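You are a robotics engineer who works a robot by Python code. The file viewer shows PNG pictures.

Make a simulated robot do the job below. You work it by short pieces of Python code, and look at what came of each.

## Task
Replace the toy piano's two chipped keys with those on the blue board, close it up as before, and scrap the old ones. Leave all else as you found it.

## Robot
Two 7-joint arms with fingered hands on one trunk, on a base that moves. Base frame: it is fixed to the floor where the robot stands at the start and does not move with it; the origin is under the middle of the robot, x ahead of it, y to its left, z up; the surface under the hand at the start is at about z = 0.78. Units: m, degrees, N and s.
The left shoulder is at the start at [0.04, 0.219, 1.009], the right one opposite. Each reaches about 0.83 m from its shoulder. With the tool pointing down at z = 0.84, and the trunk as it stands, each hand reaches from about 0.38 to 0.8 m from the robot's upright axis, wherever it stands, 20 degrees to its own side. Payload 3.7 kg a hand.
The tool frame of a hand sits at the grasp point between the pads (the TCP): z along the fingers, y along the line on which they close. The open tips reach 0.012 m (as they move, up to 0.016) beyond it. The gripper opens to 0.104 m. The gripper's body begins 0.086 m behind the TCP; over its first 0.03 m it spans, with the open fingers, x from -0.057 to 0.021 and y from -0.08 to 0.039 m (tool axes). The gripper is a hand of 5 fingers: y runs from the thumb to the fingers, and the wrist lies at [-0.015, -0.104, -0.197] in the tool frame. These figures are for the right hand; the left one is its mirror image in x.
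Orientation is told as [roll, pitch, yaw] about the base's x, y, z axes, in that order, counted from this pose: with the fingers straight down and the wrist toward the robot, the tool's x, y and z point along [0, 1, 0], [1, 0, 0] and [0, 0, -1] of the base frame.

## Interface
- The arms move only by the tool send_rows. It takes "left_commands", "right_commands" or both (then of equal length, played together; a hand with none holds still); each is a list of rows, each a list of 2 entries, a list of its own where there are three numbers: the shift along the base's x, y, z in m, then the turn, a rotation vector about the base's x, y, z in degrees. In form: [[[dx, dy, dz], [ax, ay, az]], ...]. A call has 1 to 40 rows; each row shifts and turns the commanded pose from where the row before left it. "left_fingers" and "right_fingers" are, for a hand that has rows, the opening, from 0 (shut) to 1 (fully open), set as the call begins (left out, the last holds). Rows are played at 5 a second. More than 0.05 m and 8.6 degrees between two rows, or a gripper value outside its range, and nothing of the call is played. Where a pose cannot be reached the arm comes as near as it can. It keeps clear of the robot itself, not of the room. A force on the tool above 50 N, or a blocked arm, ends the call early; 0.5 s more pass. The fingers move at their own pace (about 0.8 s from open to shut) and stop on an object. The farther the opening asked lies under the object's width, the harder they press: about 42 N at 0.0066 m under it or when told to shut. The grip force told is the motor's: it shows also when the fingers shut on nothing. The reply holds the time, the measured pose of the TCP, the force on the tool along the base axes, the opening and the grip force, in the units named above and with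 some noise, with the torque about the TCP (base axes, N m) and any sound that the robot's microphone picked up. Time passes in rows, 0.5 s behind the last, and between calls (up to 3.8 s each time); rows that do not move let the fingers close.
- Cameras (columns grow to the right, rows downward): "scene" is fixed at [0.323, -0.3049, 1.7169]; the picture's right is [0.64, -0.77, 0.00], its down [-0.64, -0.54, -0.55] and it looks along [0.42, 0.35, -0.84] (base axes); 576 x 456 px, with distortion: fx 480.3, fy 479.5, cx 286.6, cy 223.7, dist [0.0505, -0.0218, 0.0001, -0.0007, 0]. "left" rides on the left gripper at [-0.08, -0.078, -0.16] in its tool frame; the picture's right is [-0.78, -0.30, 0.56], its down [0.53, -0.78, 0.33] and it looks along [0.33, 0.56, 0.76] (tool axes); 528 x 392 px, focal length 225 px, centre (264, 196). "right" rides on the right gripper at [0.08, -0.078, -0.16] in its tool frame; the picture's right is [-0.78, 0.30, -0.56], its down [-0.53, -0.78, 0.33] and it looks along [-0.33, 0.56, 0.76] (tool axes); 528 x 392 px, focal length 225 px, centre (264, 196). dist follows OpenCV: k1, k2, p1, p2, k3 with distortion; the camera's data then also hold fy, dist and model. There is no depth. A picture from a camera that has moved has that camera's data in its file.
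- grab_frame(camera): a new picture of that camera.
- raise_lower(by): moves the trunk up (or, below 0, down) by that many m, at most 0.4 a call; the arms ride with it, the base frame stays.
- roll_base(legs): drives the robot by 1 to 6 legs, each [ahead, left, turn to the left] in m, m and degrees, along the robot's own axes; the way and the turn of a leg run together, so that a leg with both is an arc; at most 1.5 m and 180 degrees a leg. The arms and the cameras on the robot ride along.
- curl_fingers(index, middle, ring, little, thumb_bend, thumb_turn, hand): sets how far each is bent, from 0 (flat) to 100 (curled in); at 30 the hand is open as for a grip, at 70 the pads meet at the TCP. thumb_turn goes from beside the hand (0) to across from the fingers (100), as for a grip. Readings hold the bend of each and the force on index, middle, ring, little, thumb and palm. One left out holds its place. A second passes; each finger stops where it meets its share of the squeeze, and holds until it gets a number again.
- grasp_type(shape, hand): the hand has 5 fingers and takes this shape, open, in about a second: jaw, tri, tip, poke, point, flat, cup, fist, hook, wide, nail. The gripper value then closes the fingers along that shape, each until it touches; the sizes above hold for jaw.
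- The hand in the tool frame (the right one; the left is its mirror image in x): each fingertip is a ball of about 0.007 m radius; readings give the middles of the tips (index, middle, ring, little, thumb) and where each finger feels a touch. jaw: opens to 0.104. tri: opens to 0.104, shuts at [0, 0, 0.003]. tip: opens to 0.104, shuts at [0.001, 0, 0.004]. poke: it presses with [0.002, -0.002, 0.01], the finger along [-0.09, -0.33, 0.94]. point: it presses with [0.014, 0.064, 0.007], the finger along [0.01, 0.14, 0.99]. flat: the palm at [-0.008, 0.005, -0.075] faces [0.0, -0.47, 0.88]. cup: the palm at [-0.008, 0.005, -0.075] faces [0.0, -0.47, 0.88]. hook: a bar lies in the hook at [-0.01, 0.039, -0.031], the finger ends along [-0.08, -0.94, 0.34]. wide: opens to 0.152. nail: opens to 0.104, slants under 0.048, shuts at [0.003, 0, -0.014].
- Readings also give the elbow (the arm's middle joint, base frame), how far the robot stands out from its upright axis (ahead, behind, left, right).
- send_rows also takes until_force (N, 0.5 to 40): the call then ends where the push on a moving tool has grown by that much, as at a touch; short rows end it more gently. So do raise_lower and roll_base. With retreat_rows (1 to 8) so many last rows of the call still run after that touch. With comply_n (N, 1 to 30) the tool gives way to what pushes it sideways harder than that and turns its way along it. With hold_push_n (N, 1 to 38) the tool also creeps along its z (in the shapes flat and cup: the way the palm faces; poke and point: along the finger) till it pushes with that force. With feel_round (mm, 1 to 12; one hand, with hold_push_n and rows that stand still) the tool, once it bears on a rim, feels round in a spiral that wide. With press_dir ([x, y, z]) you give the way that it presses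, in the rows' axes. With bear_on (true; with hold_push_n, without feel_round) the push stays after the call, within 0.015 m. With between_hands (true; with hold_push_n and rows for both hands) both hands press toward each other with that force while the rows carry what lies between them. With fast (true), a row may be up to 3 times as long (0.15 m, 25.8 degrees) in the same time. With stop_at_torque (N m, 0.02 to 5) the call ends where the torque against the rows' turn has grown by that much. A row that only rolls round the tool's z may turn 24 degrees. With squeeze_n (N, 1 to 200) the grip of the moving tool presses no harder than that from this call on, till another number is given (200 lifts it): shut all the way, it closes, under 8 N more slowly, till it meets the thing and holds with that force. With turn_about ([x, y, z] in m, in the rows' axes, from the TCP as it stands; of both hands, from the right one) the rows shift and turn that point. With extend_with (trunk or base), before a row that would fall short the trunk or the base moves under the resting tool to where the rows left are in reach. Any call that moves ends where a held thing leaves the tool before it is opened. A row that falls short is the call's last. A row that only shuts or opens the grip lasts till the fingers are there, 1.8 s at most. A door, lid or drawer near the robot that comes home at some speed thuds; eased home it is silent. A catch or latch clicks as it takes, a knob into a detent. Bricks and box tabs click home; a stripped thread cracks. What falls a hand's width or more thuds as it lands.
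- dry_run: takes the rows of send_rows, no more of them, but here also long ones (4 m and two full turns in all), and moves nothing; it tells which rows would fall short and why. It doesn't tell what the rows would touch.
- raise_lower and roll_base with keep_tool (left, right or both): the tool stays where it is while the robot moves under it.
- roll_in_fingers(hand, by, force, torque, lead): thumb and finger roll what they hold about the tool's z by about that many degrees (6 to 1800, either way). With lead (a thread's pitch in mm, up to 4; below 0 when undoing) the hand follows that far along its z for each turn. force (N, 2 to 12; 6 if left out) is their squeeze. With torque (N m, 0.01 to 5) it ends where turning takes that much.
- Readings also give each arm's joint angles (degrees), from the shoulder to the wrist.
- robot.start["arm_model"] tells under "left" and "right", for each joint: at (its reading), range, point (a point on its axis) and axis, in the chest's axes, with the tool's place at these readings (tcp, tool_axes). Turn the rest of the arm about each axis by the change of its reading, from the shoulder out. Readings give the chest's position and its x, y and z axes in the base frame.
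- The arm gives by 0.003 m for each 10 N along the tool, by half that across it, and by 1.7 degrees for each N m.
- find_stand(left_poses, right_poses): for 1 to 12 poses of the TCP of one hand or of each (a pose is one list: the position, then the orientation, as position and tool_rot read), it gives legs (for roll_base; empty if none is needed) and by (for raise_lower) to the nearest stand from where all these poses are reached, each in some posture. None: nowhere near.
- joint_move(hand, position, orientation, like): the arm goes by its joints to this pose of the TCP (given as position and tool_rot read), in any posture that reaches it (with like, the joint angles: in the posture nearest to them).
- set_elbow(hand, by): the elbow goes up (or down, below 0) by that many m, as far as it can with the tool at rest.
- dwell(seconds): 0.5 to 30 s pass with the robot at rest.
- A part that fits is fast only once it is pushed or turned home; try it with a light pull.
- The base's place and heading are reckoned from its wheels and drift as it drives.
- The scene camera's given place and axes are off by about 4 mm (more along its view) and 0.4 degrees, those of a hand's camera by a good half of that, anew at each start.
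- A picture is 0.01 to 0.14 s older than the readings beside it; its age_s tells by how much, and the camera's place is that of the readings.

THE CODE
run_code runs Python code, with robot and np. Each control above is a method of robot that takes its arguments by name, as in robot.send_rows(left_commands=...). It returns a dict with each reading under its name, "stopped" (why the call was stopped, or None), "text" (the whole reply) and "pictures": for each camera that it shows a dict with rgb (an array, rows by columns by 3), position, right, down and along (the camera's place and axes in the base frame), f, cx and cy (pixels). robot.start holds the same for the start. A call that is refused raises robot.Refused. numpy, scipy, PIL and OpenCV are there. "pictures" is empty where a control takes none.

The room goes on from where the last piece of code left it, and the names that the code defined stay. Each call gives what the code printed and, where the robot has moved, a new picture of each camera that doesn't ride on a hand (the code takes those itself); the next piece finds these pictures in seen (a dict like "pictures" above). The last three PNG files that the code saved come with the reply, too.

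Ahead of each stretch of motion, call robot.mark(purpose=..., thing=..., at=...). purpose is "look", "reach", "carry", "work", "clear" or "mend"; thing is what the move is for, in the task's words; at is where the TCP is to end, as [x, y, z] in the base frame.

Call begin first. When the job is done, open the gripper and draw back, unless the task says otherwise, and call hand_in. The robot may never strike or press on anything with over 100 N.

Request:
begin()

```text
The code runs in /workdir/runs/start0.
clock: 0.0
left_position: [0.5443, 0.2506, 1.0573]
left_tool_rot: [-0.1, 0.1, 0.0]
left_contact_force: [-0.2, 0.1, 0.0]
left_torque: [0.0, -0.01, 0.02]
left_finger_gap: 0.1037
left_gripper_force: 0.1
left_shape: jaw
left_bend: [30.0, 30.0, 30.0, 30.0, 30.0, 97.0]
left_finger forces: [0.0, 0.0, 0.0, 0.0, 0.0, 0.0]
left_fingertips: [[-0.0062, 0.0579, 0.0027], [0.0107, 0.0587, 0.0045], [0.0278, 0.06, 0.0], [0.0429, 0.0572, -0.0187], [0.0, -0.0586, 0.0018]]
left_joint angles: [100.6, 42.7, -57.0, 87.0, 69.7, -102.5, 36.5]
left_elbow: [0.2768, 0.4202, 1.0614]
right_position: [0.4768, -0.137, 1.0339]
right_tool_rot: [-0.1, 0.1, 0.0]
right_contact_force: [0.6, 0.1, 1.0]
right_torque: [0.0, 0.0, -0.02]
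right_finger_gap: 0.1037
right_gripper_force: 0.2
right_shape: jaw
right_bend: [30.0, 30.0, 30.0, 30.0, 30.0, 97.0]
right_finger forces: [0.1, 0.0, 0.1, 0.0, 0.0, 0.0]
right_fingertips: [[0.0061, 0.0575, 0.0035], [-0.0121, 0.0586, 0.0037], [-0.0286, 0.0587, -0.0006], [-0.0427, 0.0574, -0.0186], [-0.0008, -0.0596, 0.0015]]
right_joint angles: [119.5, 39.8, -84.2, 104.6, -95.3, 92.4, -115.6]
right_elbow: [0.2615, -0.4079, 1.1342]
trunk travel left (down, up): [-0.246, 0.226]
robot x, y, heading: [-0.0007, 0.0019, -0.3]
stands out: [0.62, 0.42, 0.501, 0.472]
chest position: [0.0023, 0.0006, 1.008]
chest axes: [[1.0, 0.0, -0.0018], [0.0, 1.0, -0.0004], [0.0018, 0.0004, 1.0]]
at 0 s; pictures: scene
```

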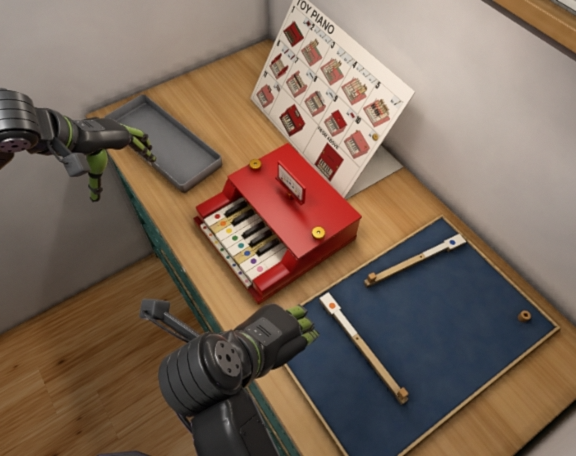

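```python
from PIL import Image
import cv2, os
print(robot.start.keys())
print(robot.start['arm_model'])
P={}
for c in ['scene','left','right']:
    r=robot.grab_frame(camera=c)
    p=r['pictures'][c]; P[c]=p
    print(c,{k:v for k,v in p.items() if k!='rgb'})
    Image.fromarray(p['rgb']).resize((p['rgb'].shape[1]*2,p['rgb'].shape[0]*2),Image.LANCZOS).save(c+'.png')
print(os.getcwd())
```

```text
dict_keys(['stopped', 'text', 'clock', 'left_position', 'left_tool_rot', 'left_contact_force', 'left_torque', 'left_finger_gap', 'left_gripper_force', 'left_shape', 'left_bend', 'left_finger forces', 'left_fingertips', 'left_joint angles', 'left_elbow', 'right_position', 'right_tool_rot', 'right_contact_force', 'right_torque', 'right_finger_gap', 'right_gripper_force', 'right_shape', 'right_bend', 'right_finger forces', 'right_fingertips', 'right_joint angles', 'right_elbow', 'trunk travel left (down, up)', 'robot x, y, heading', 'stands out', 'chest position', 'chest axes', 'pictures', 'arm_model'])
{'left': {'at': [100.61, 42.73, -57.03, 86.97, 69.71, -102.5, 36.45], 'range': [[-66.0, 170.0], [-23.0, 147.0], [-147.0, 147.0], [2.0, 144.0], [-164.0, 164.0], [-115.0, 115.0], [-172.0, 172.0]], 'point': [[0.0382, 0.1503, 0.0007], [0.0382, 0.2188, 0.0007], [0.1069, 0.2833, 0.0137], [0.2764, 0.4217, 0.0569], [0.3367, 0.3815, 0.1195], [0.4354, 0.2661, 0.2483], [0.4686, 0.2661, 0.2044]], 'axis': [[0.0, -1.0, -0.0004], [-0.1857, -0.0003, 0.9826], [-0.7218, -0.6784, -0.1367], [0.5187, -0.3995, -0.7559], [-0.4957, 0.5798, -0.6466], [-0.4735, -0.8045, -0.3585], [-0.6035, -0.0001, 0.7974]], 'slides': [False, False, False, False, False, False, False], 'tcp': [0.5403, 0.2511, 0.0513], 'tool_axes': [[-0.0003, 1.0, -0.0001], [1.0, 0.0003, 0.0021], [0.0021, -0.0001, -1.0]]}, 'right': {'at': [119.52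, 39.78, -84.19, 104.56, -95.28, 92.4, -115.56], 'range': [[-66.0, 170.0], [-23.0, 147.0], [-147.0, 147.0], [2.0, 144.0], [-164.0, 164.0], [-115.0, 115.0], [-172.0, 172.0]], 'point': [[0.0382, -0.151, 0.0006], [0.0382, -0.2195, 0.0006], [0.1018, -0.2804, 0.0367], [0.2602, -0.4072, 0.129], [0.3056, -0.3313, 0.166], [0.3692, -0.152, 0.2246], [0.4023, -0.152, 0.1808]], 'axis': [[0.0, -1.0, -0.0004], [0.4942, 0.0003, -0.8693], [0.6681, -0.64, 0.3796], [-0.548, -0.0781, 0.8328], [0.3192, 0.9008, 0.2945], [-0.7195, 0.4326, -0.5433], [0.6029, 0.0007, -0.7978]], 'slides': [False, False, False, False, False, False, False], 'tcp': [0.4739, -0.1368, 0.0275], 'tool_axes': [[0.0005, 1.0, 0.0012], [1.0, -0.0005, 0.0013], [0.0013, 0.0012, -1.0]]}}
scene {'position': array([ 0.323 , -0.3049,  1.7169]), 'right': array([ 0.6436, -0.7654,  0.    ]), 'down': array([-0.6403, -0.5384, -0.5478]), 'along': array([ 0.4193,  0.3526, -0.8366]), 'f': 480.3, 'cx': 286.6, 'cy': 223.7, 'fy': 479.5, 'dist': array([ 0.0505, -0.0218,  0.0001, -0.0007,  0.    ]), 'model': 'radial', 'age_s': 0.055}
left {'position': array([0.4674, 0.1719, 1.2158]), 'right': array([-0.2955, -0.7766, -0.5564]), 'down': array([-0.7782,  0.5335, -0.3314]), 'along': array([ 0.5541,  0.3351, -0.762 ]), 'f': 224.7, 'cx': 264.0, 'cy': 196.0, 'age_s': 0.043}
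right {'position': array([ 0.401 , -0.055 ,  1.1924]), 'right': array([ 0.2962, -0.7757,  0.5573]), 'down': array([-0.7774, -0.5348, -0.3311]), 'along': array([ 0.5549, -0.3352, -0.7614]), 'f': 224.7, 'cx': 264.0, 'cy': 196.0, 'age_s': 0.025}
/workdir/runs/start0
at 0 s; pictures: scene.png, left.png, right.png
```

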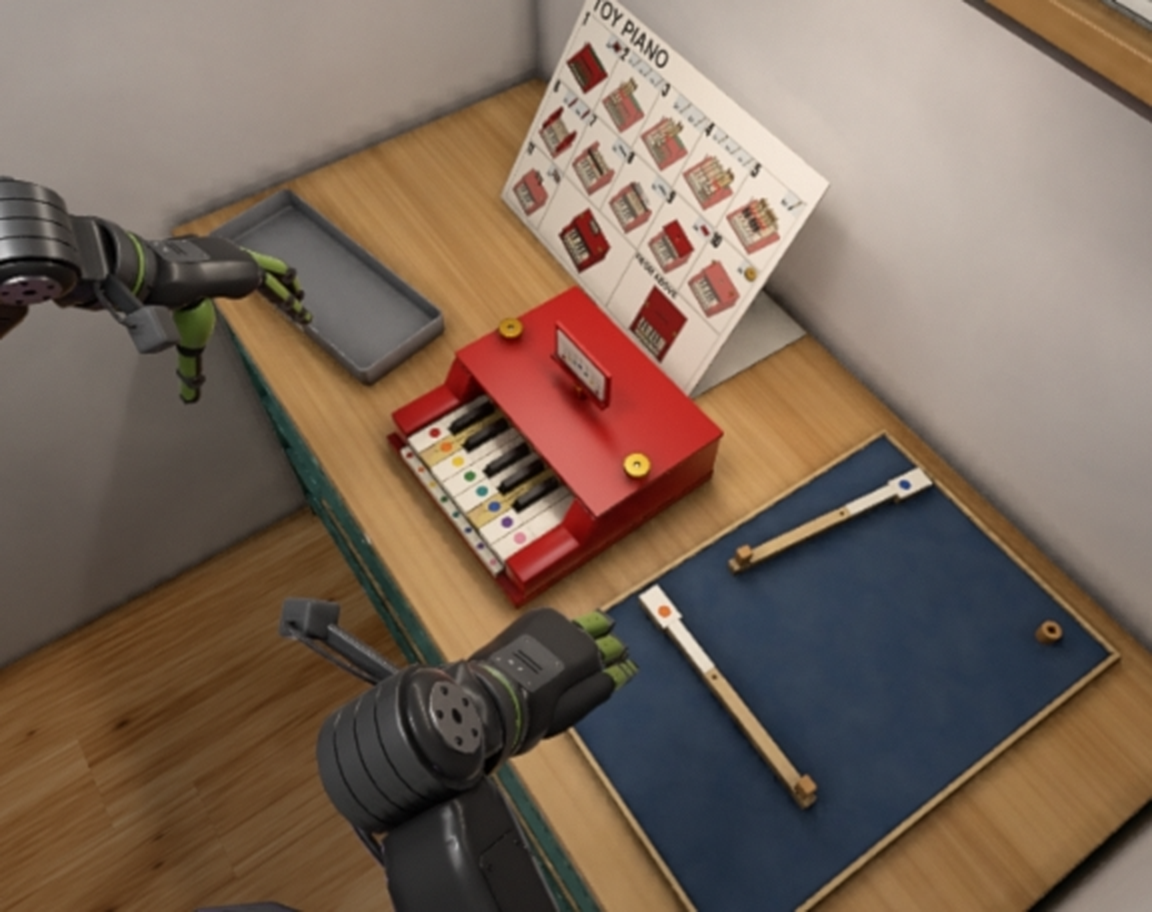

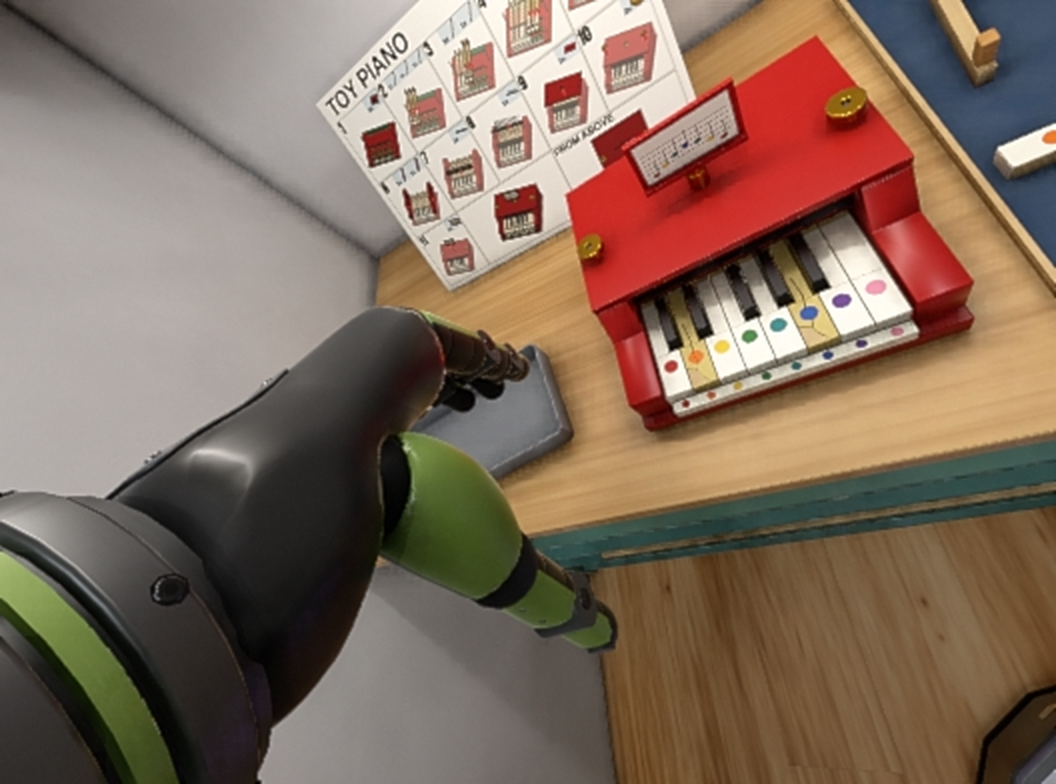

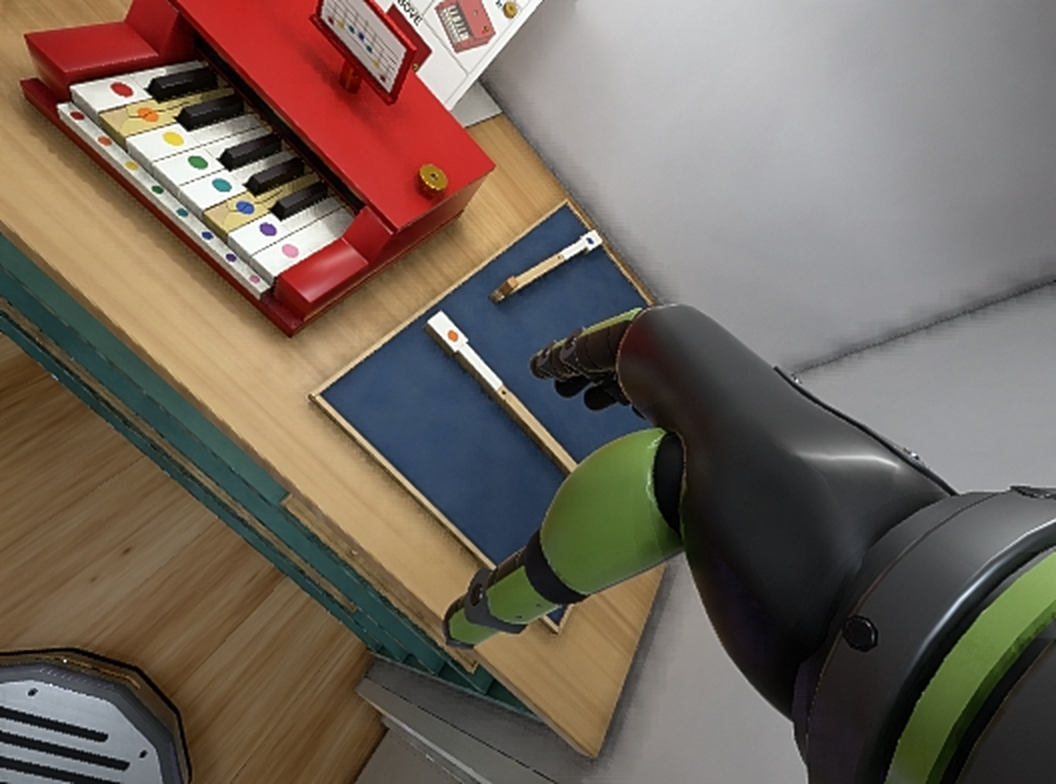

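```python
def grab(c,n=6):
    acc=None
    for i in range(n):
        p=robot.grab_frame(camera=c)['pictures'][c]
        a=p['rgb'].astype(np.float32)
        acc=a if acc is None else acc+a
    p=dict(p); p['rgb']=(acc/n).round().clip(0,255).astype(np.uint8)
    return p
def crop(p,x0,y0,x1,y1,s,name,grid=0):
    im=Image.fromarray(p['rgb']).crop((x0,y0,x1,y1)).resize((int((x1-x0)*s),int((y1-y0)*s)),Image.LANCZOS)
    if grid:
        from PIL import ImageDraw
        d=ImageDraw.Draw(im)
        for x in range((x0//grid+1)*grid,x1,grid):
            d.line([((x+.5-x0)*s,0),((x+.5-x0)*s,8)],fill=(0,255,255)); d.text(((x+.5-x0)*s+2,8),str(x),fill=(0,255,255))
        for y in range((y0//grid+1)*grid,y1,grid):
            d.line([(0,(y+.5-y0)*s),(8,(y+.5-y0)*s)],fill=(0,255,255)); d.text((10,(y+.5-y0)*s-5),str(y),fill=(0,255,255))
    im.save(name)
P0={c:grab(c,10) for c in ['scene','left','right']}
crop(P0['scene'],240,0,420,200,6,'a.png')
crop(P0['left'],150,0,360,150,6,'b.png')
crop(P0['scene'],185,135,370,310,6,'c.png')
```

```text
at 0 s; pictures: a.png, b.png, c.png
```

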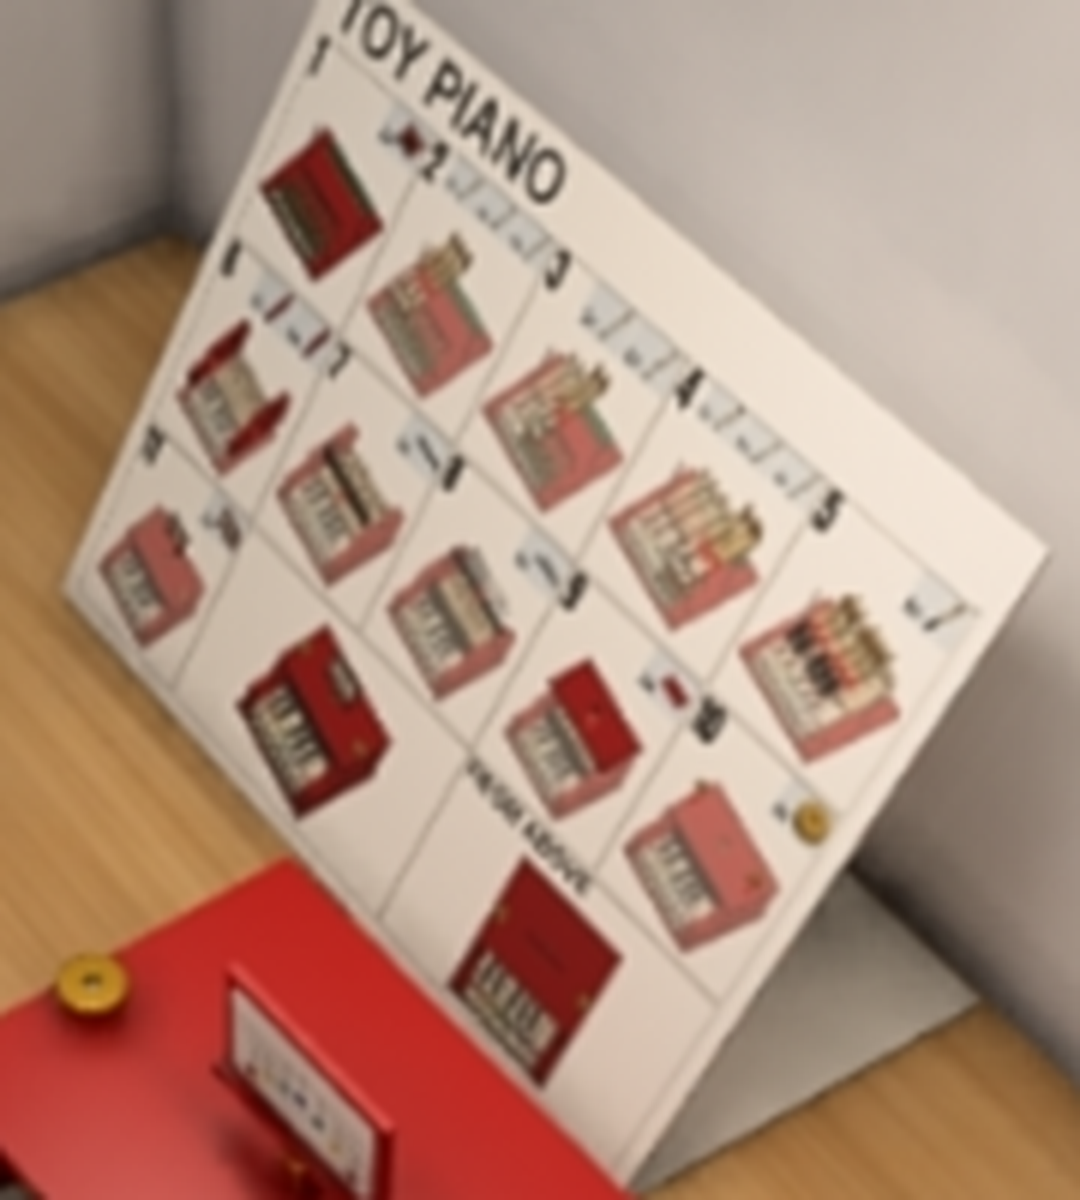

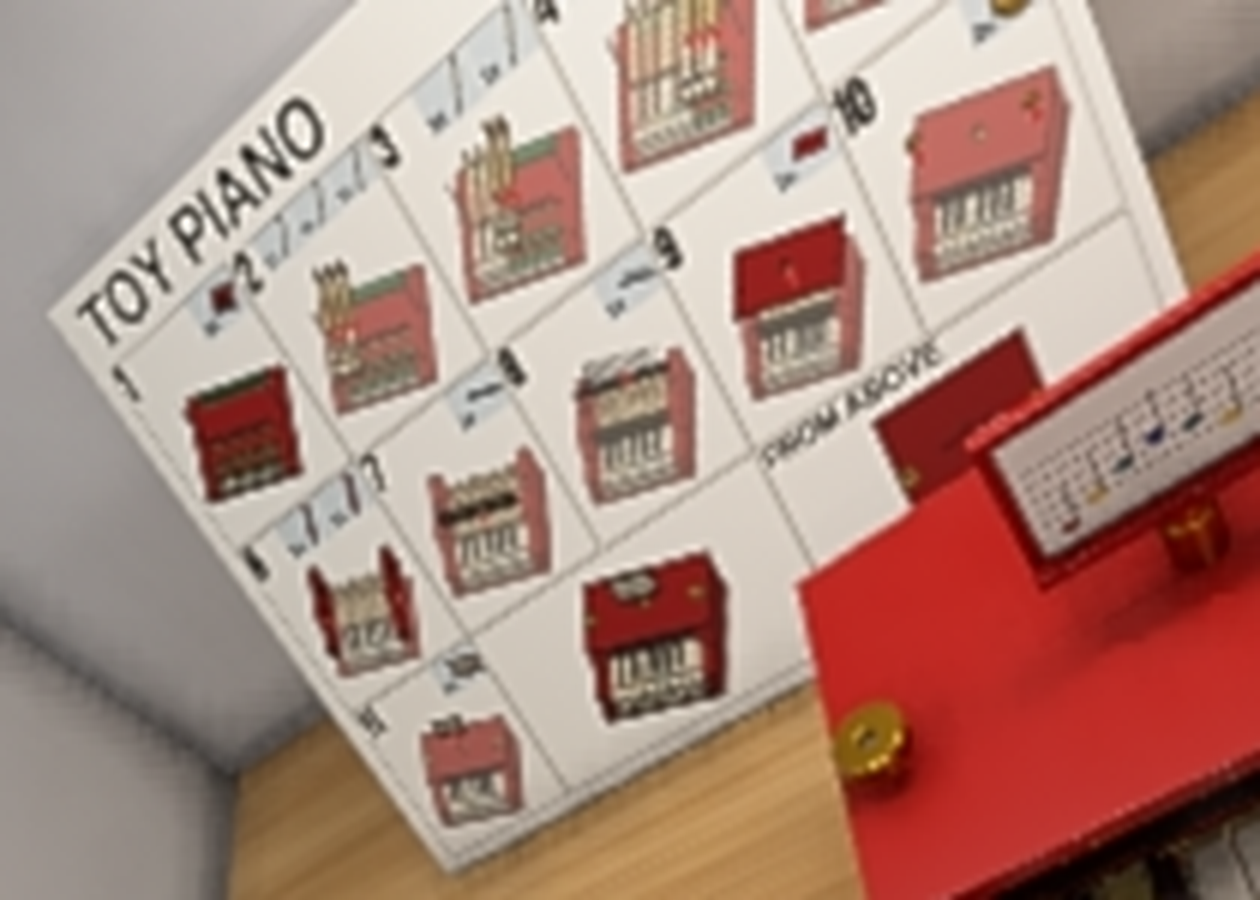

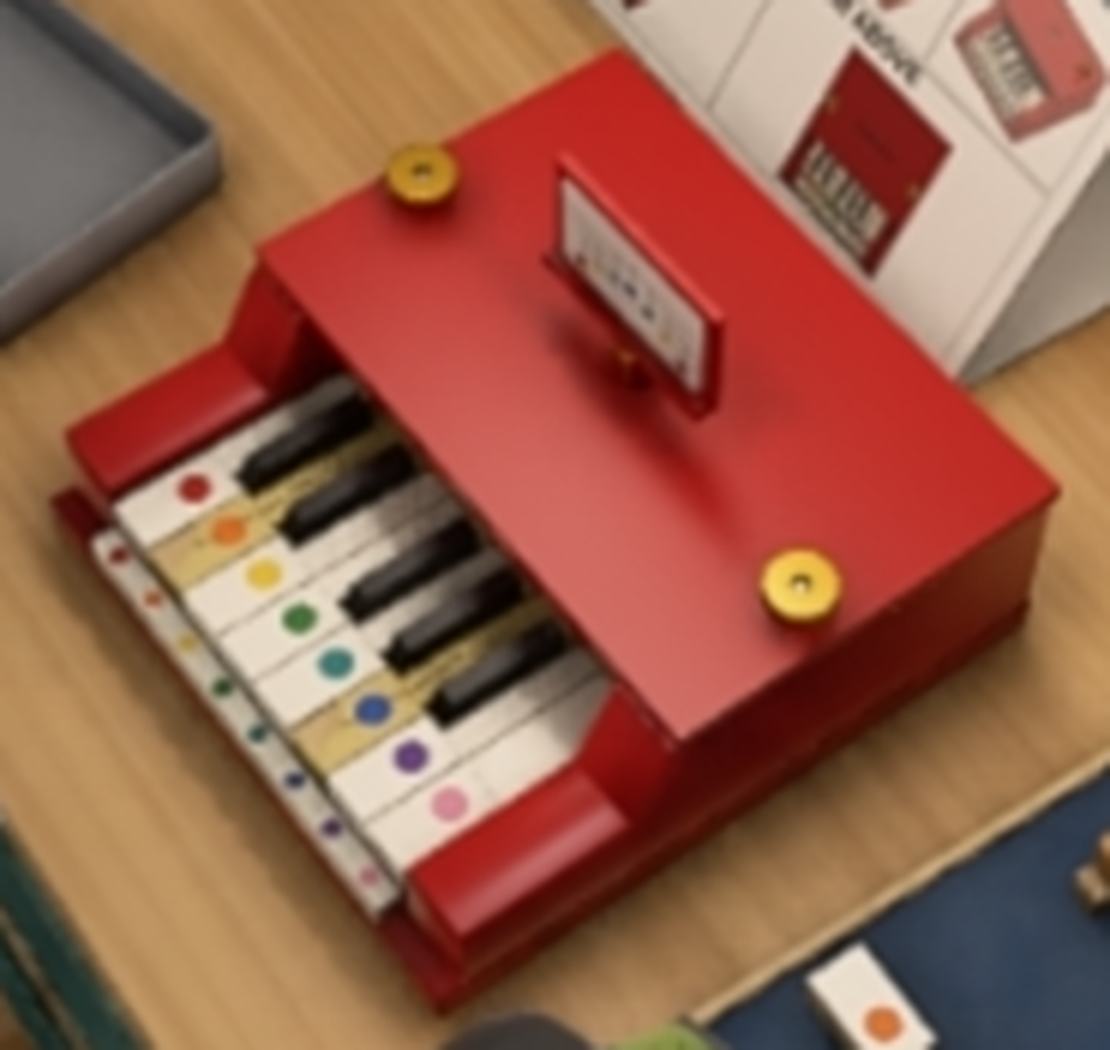

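```python
from scipy.spatial.transform import Rotation as Rot
from PIL import ImageDraw
def proj(p,X):
    X=np.asarray(X,float); d=X-p['position']
    x=d@p['right']/(d@p['along']); y=d@p['down']/(d@p['along'])
    if 'dist' in p:
        k1,k2,p1,p2,k3=p['dist']; r2=x*x+y*y; f=1+k1*r2+k2*r2*r2+k3*r2**3
        x,y=x*f+2*p1*x*y+p2*(r2+2*x*x), y*f+p1*(r2+2*y*y)+2*p2*x*y
    return np.stack([p['cx']+p['f']*x,p['cy']+p.get('fy',p['f'])*y],-1)
def ray(p,u,v):
    x=(u-p['cx'])/p['f']; y=(v-p['cy'])/p.get('fy',p['f'])
    if 'dist' in p:
        K=np.array([[p['f'],0,p['cx']],[0,p['fy'],p['cy']],[0,0,1.]])
        x,y=cv2.undistortPoints(np.array([[[u,v]]],float),K,np.array(p['dist'],float))[0,0]
    d=p['along']+x*p['right']+y*p['down']; return d/np.linalg.norm(d)
def onz(p,u,v,z):
    d=ray(p,u,v); return p['position']+d*(z-p['position'][2])/d[2]
def tri(*obs):
    A=np.zeros((3,3)); b=np.zeros(3)
    for p,u,v in obs:
        d=ray(p,u,v); M=np.eye(3)-np.outer(d,d); w=1/np.linalg.norm(p['position']-np.array([.6,0,.8]))**2*p['f']**2/1e5
        A+=w*M; b+=w*M@p['position']
    X=np.linalg.solve(A,b)
    return X,[np.round(proj(p,X)-[u,v],1) for p,u,v in obs]
def ortho(p,z,x0,x1,y0,y1,res,name=None,grid=0.05):
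    # picture: up=+x, right=-y
    xs=np.arange(x1,x0,-res); ys=np.arange(y1,y0,-res)
    X,Y=np.meshgrid(xs,ys,indexing='ij')
    uv=proj(p,np.stack([X,Y,np.full_like(X,z)],-1)).astype(np.float32)
    im=cv2.remap(p['rgb'],uv[...,0],uv[...,1],cv2.INTER_CUBIC)
    im=Image.fromarray(im); d=ImageDraw.Draw(im)
    if grid:
        for x in np.arange(np.ceil(x0/grid)*grid,x1,grid):
            r=(x1-x)/res; d.line([(0,r),(10,r)],fill=(0,255,255)); d.text((12,r-5),'%.3f'%x,fill=(0,255,255))
            for y in np.arange(np.ceil(y0/grid)*grid,y1,grid):
                c=(y1-y)/res; d.line([(c-2,r),(c+2,r)],fill=(0,255,255)); d.line([(c,r-2),(c,r+2)],fill=(0,255,255))
        for y in np.arange(np.ceil(y0/grid)*grid,y1,grid):
            c=(y1-y)/res; d.line([(c,0),(c,10)],fill=(0,255,255)); d.text((c-12,12),'%.3f'%y,fill=(0,255,255))
    if name: im.save(name)
    return im
S,L,R=P0['scene'],P0['left'],P0['right']
ortho(S,0.78,0.35,1.1,-0.65,0.7,0.001,'a.png')
crop(L,270,10,500,225,5,'b.png',10)
crop(R,0,0,260,180,5,'c.png',10)
```

```text
at 0 s; pictures: a.png, b.png, c.png
```

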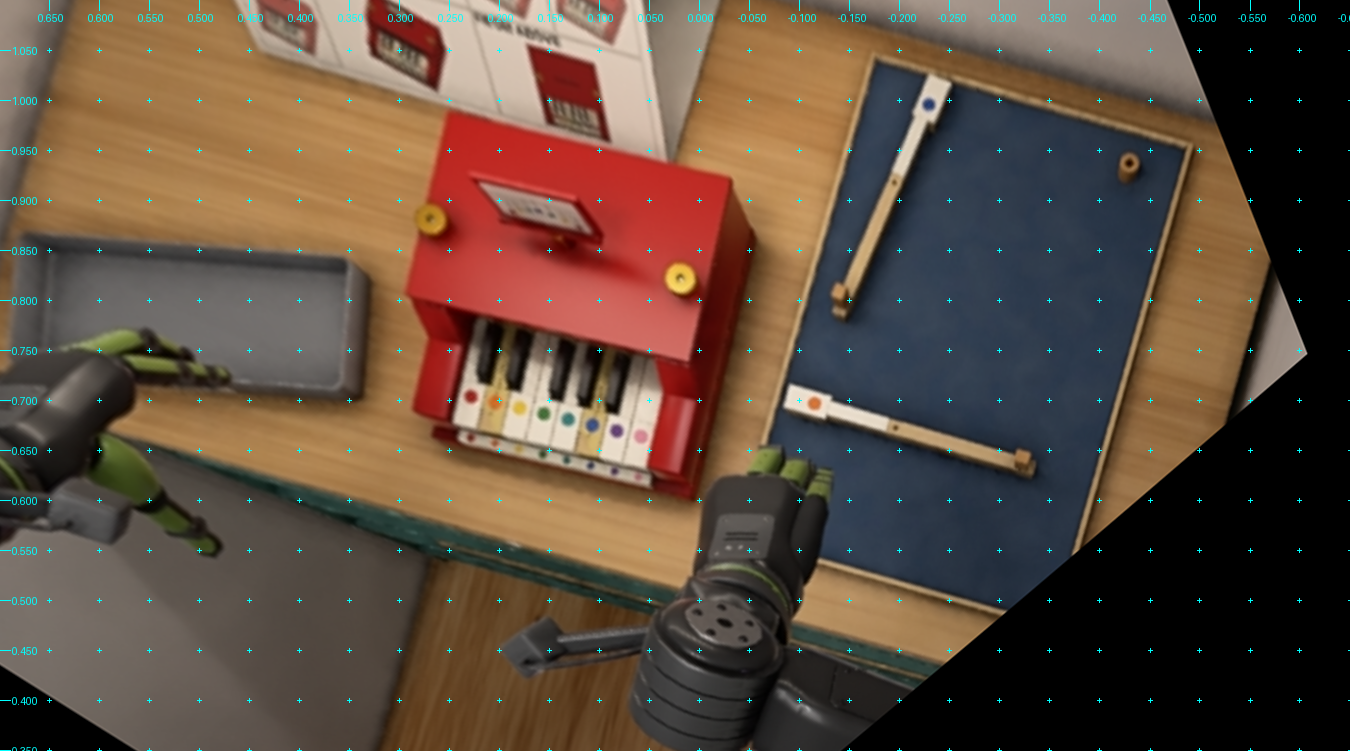

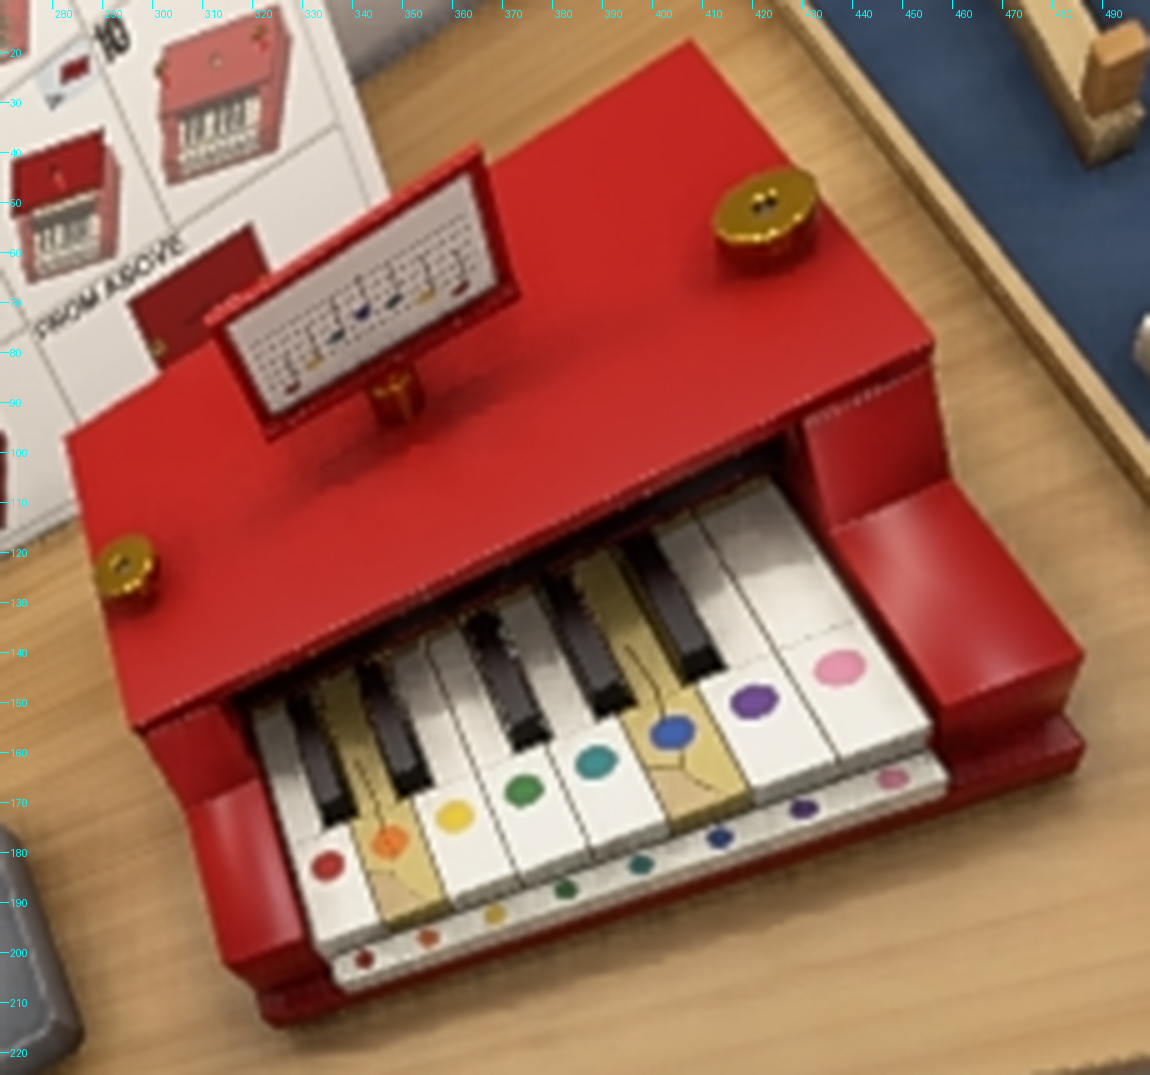

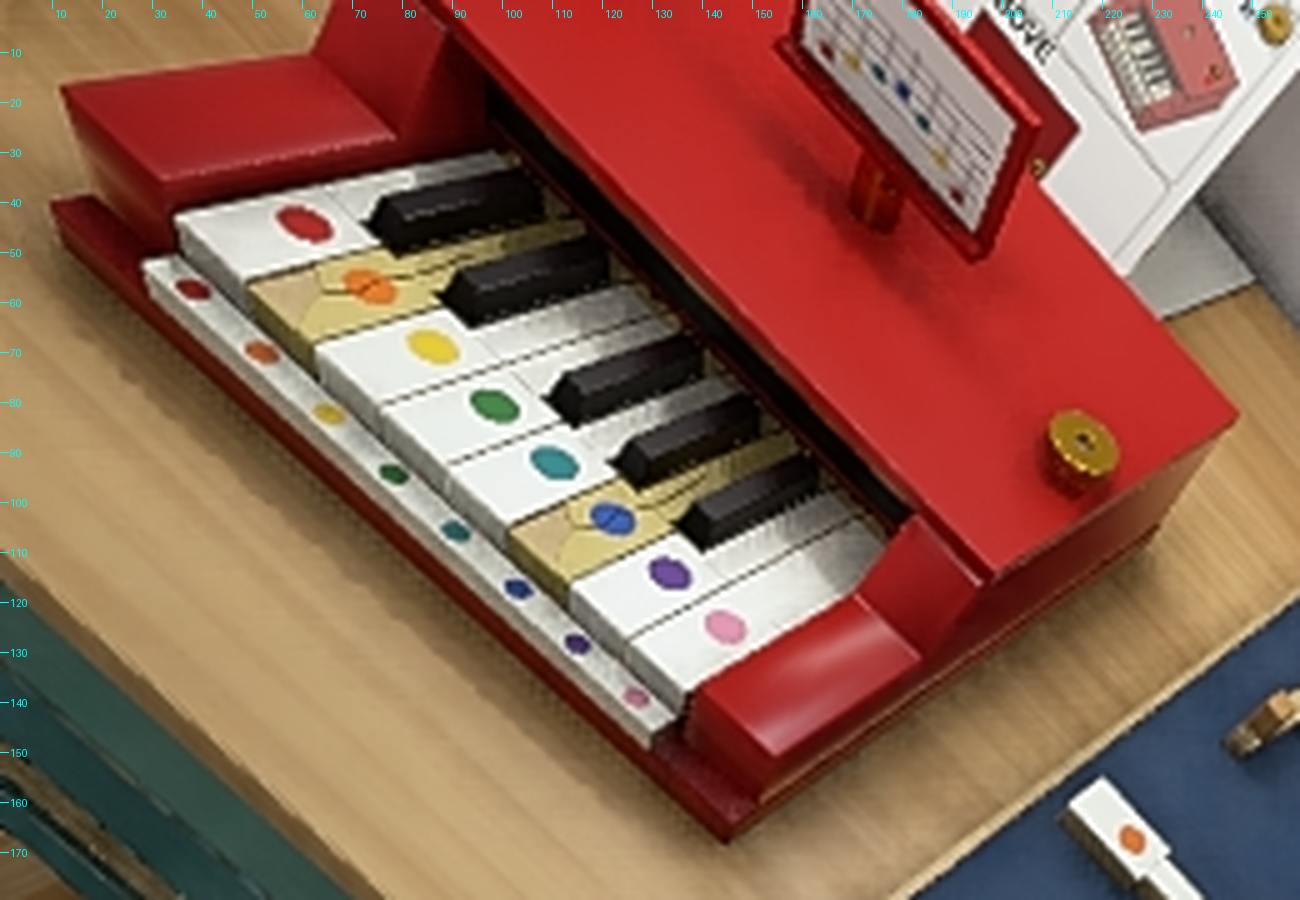

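```python
np.set_printoptions(precision=4,suppress=True,linewidth=150)
def px(x0,y0,s): return lambda X,Y:(x0+X/s-0.5,y0+Y/s-0.5)
s_=px(185,135,6); l_=px(270,10,5); r_=px(0,0,5)
F={'nutL':[(423,174),(124,565),None],'nutR':[(801,586),(765,207),(1083,440)],
'lidFL':[(260,250),(133,724),None],'lidFR':[(682,742),(934,341),(993,575)],'lidBR':[(1060,490),(691,39),(1240,413)],'lidBL':[(617,45),(66,438),None],
'red':[(194,488),(328,866),(305,224)],'orange':[(229,531),(389,843),(370,286)],'yellow':[(264,574),(455,817),(433,347)],'green':[(300,618),(524,790),(495,406)],
'teal':[(336,663),(596,762),(554,463)],'blue':[(373,709),(673,733),(613,519)],'purple':[(411,756),(754,701),(670,573)],'pink':[(450,804),(840,668),(726,627)],
'sred':[(119,554),(365,959),(193,289)],'spink':[(370,877),(892,778),(637,697)],
'baseFR':[(442,995),(1084,742),(725,830)],'baseFL':[(52,498),(258,1005),(50,205)],
'cheekRfr':[(462,940),(1084,652),(775,757)],'cheekLfl':[(66,435),(224,962),(62,88)],
'deskTL':[(563,153),(207,318),None],'deskTR':[(722,318),(480,143),(1040,115)],'deskBL':[(545,260),(268,440),(778,45)],'deskBR':[(703,420),(521,296),(978,262)],
'note':[(629,288),(362,314),(903,89)]}
T={}
for k,v in F.items():
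    obs=[(c,*f(*q)) for c,f,q in zip((S,L,R),(s_,l_,r_),v) if q]
    T[k],e=tri(*obs); print(k,T[k],e)
def rect(p,quad,w,h,name):
    H=cv2.getPerspectiveTransform(np.float32([[0,0],[w,0],[w,h],[0,h]]),np.float32(quad))
    Image.fromarray(cv2.warpPerspective(p['rgb'],H,(w,h),flags=cv2.INTER_LANCZOS4|cv2.WARP_INVERSE_MAP)).save(name)
a_=px(240,0,6)
rect(S,[a_(345,-55),a_(1050,548),a_(615,1195),a_(62,592)],1500,1100,'a.png')
crop(S,300,215,576,456,5,'b.png',10)
crop(R,200,100,330,260,7,'c.png',10)
```

```text
nutL [0.8117 0.198  0.8924] [array([0. , 1.1]), array([-1.1, -0.5])]
nutR [ 0.7601 -0.0192  0.8933] [array([-0.5,  0.1]), array([-0.8, -0.5]), array([0.2, 0.6])]
lidFL [0.7527 0.2271 0.8802] [array([-0.1,  1.1]), array([-1.1, -0.6])]
lidFR [ 0.6943 -0.0218  0.8778] [array([-0.4,  0.3]), array([-0.7, -0.2]), array([0.3, 0.1])]
lidBR [ 0.8577 -0.0593  0.879 ] [array([-0.4,  0.2]), array([-0.7, -0.5]), array([0.1, 0.6])]
lidBL [0.9172 0.1921 0.8776] [array([0.1, 1.4]), array([-1.4, -0.5])]
red [0.6799 0.1965 0.8343] [array([0.2, 1.1]), array([-0.8, -0.6]), array([-0.9, -0.7])]
orange [0.675  0.1741 0.8337] [array([0.1, 1. ]), array([-0.7, -0.7]), array([-0.8, -0.5])]
yellow [0.6694 0.1512 0.8342] [array([0., 1.]), array([-0.7, -0.6]), array([-0.6, -0.6])]
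green [0.6641 0.1284 0.8343] [array([-0. ,  0.9]), array([-0.7, -0.6]), array([-0.5, -0.5])]
teal [0.6588 0.1059 0.8344] [array([-0.1,  0.8]), array([-0.6, -0.5]), array([-0.4, -0.4])]
blue [0.6535 0.0833 0.8343] [array([-0.1,  0.8]), array([-0.6, -0.6]), array([-0.4, -0.3])]
purple [0.6483 0.0607 0.8344] [array([-0.1,  0.6]), array([-0.5, -0.6]), array([-0.3, -0.2])]
pink [0.6433 0.038  0.8339] [array([-0.1,  0.6]), array([-0.5, -0.6]), array([-0.2, -0.2])]
sred [0.646  0.2037 0.8217] [array([0.2, 1.3]), array([-0.8, -0.6]), array([-1., -1.])]
spink [0.6098 0.0456 0.8206] [array([-0.1,  0.4]), array([-0.3, -0.5]), array([-0.3, -0.1])]
baseFR [0.5956 0.002  0.806 ] [array([-0.6,  1. ]), array([-0.5,  0.5]), array([ 1.1, -1.1])]
baseFL [0.6541 0.2489 0.8081] [array([0.7, 0.8]), array([0. , 1.3]), array([ 0.1, -1.9])]
cheekRfr [ 0.6066 -0.0007  0.8411] [array([-0.1, -0.2]), array([-0.1, -0.1]), array([0.1, 0.3])]
cheekLfl [0.6639 0.2458 0.8419] [array([0.1, 0.8]), array([-0.6, -0.3]), array([-0.6, -0.6])]
deskTL [0.812  0.1285 0.9565] [array([0., 1.]), array([-1.1, -0.5])]
deskTR [0.7909 0.0426 0.9581] [array([-0.5,  0.5]), array([-1.3, -1.2]), array([0.1, 1.1])]
deskBL [0.8031 0.1303 0.9053] [array([0. , 0.8]), array([-0.9, -0.8]), array([-0.4,  0.1])]
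deskBR [0.7855 0.0436 0.9035] [array([-0.2,  0.8]), array([-1.1, -1.3]), array([-0.5,  0.4])]
note [0.7984 0.0874 0.9281] [array([0. , 1.1]), array([-1.1, -0.7]), array([-0.2, -0.1])]
at 0 s; pictures: a.png, b.png, c.png
```

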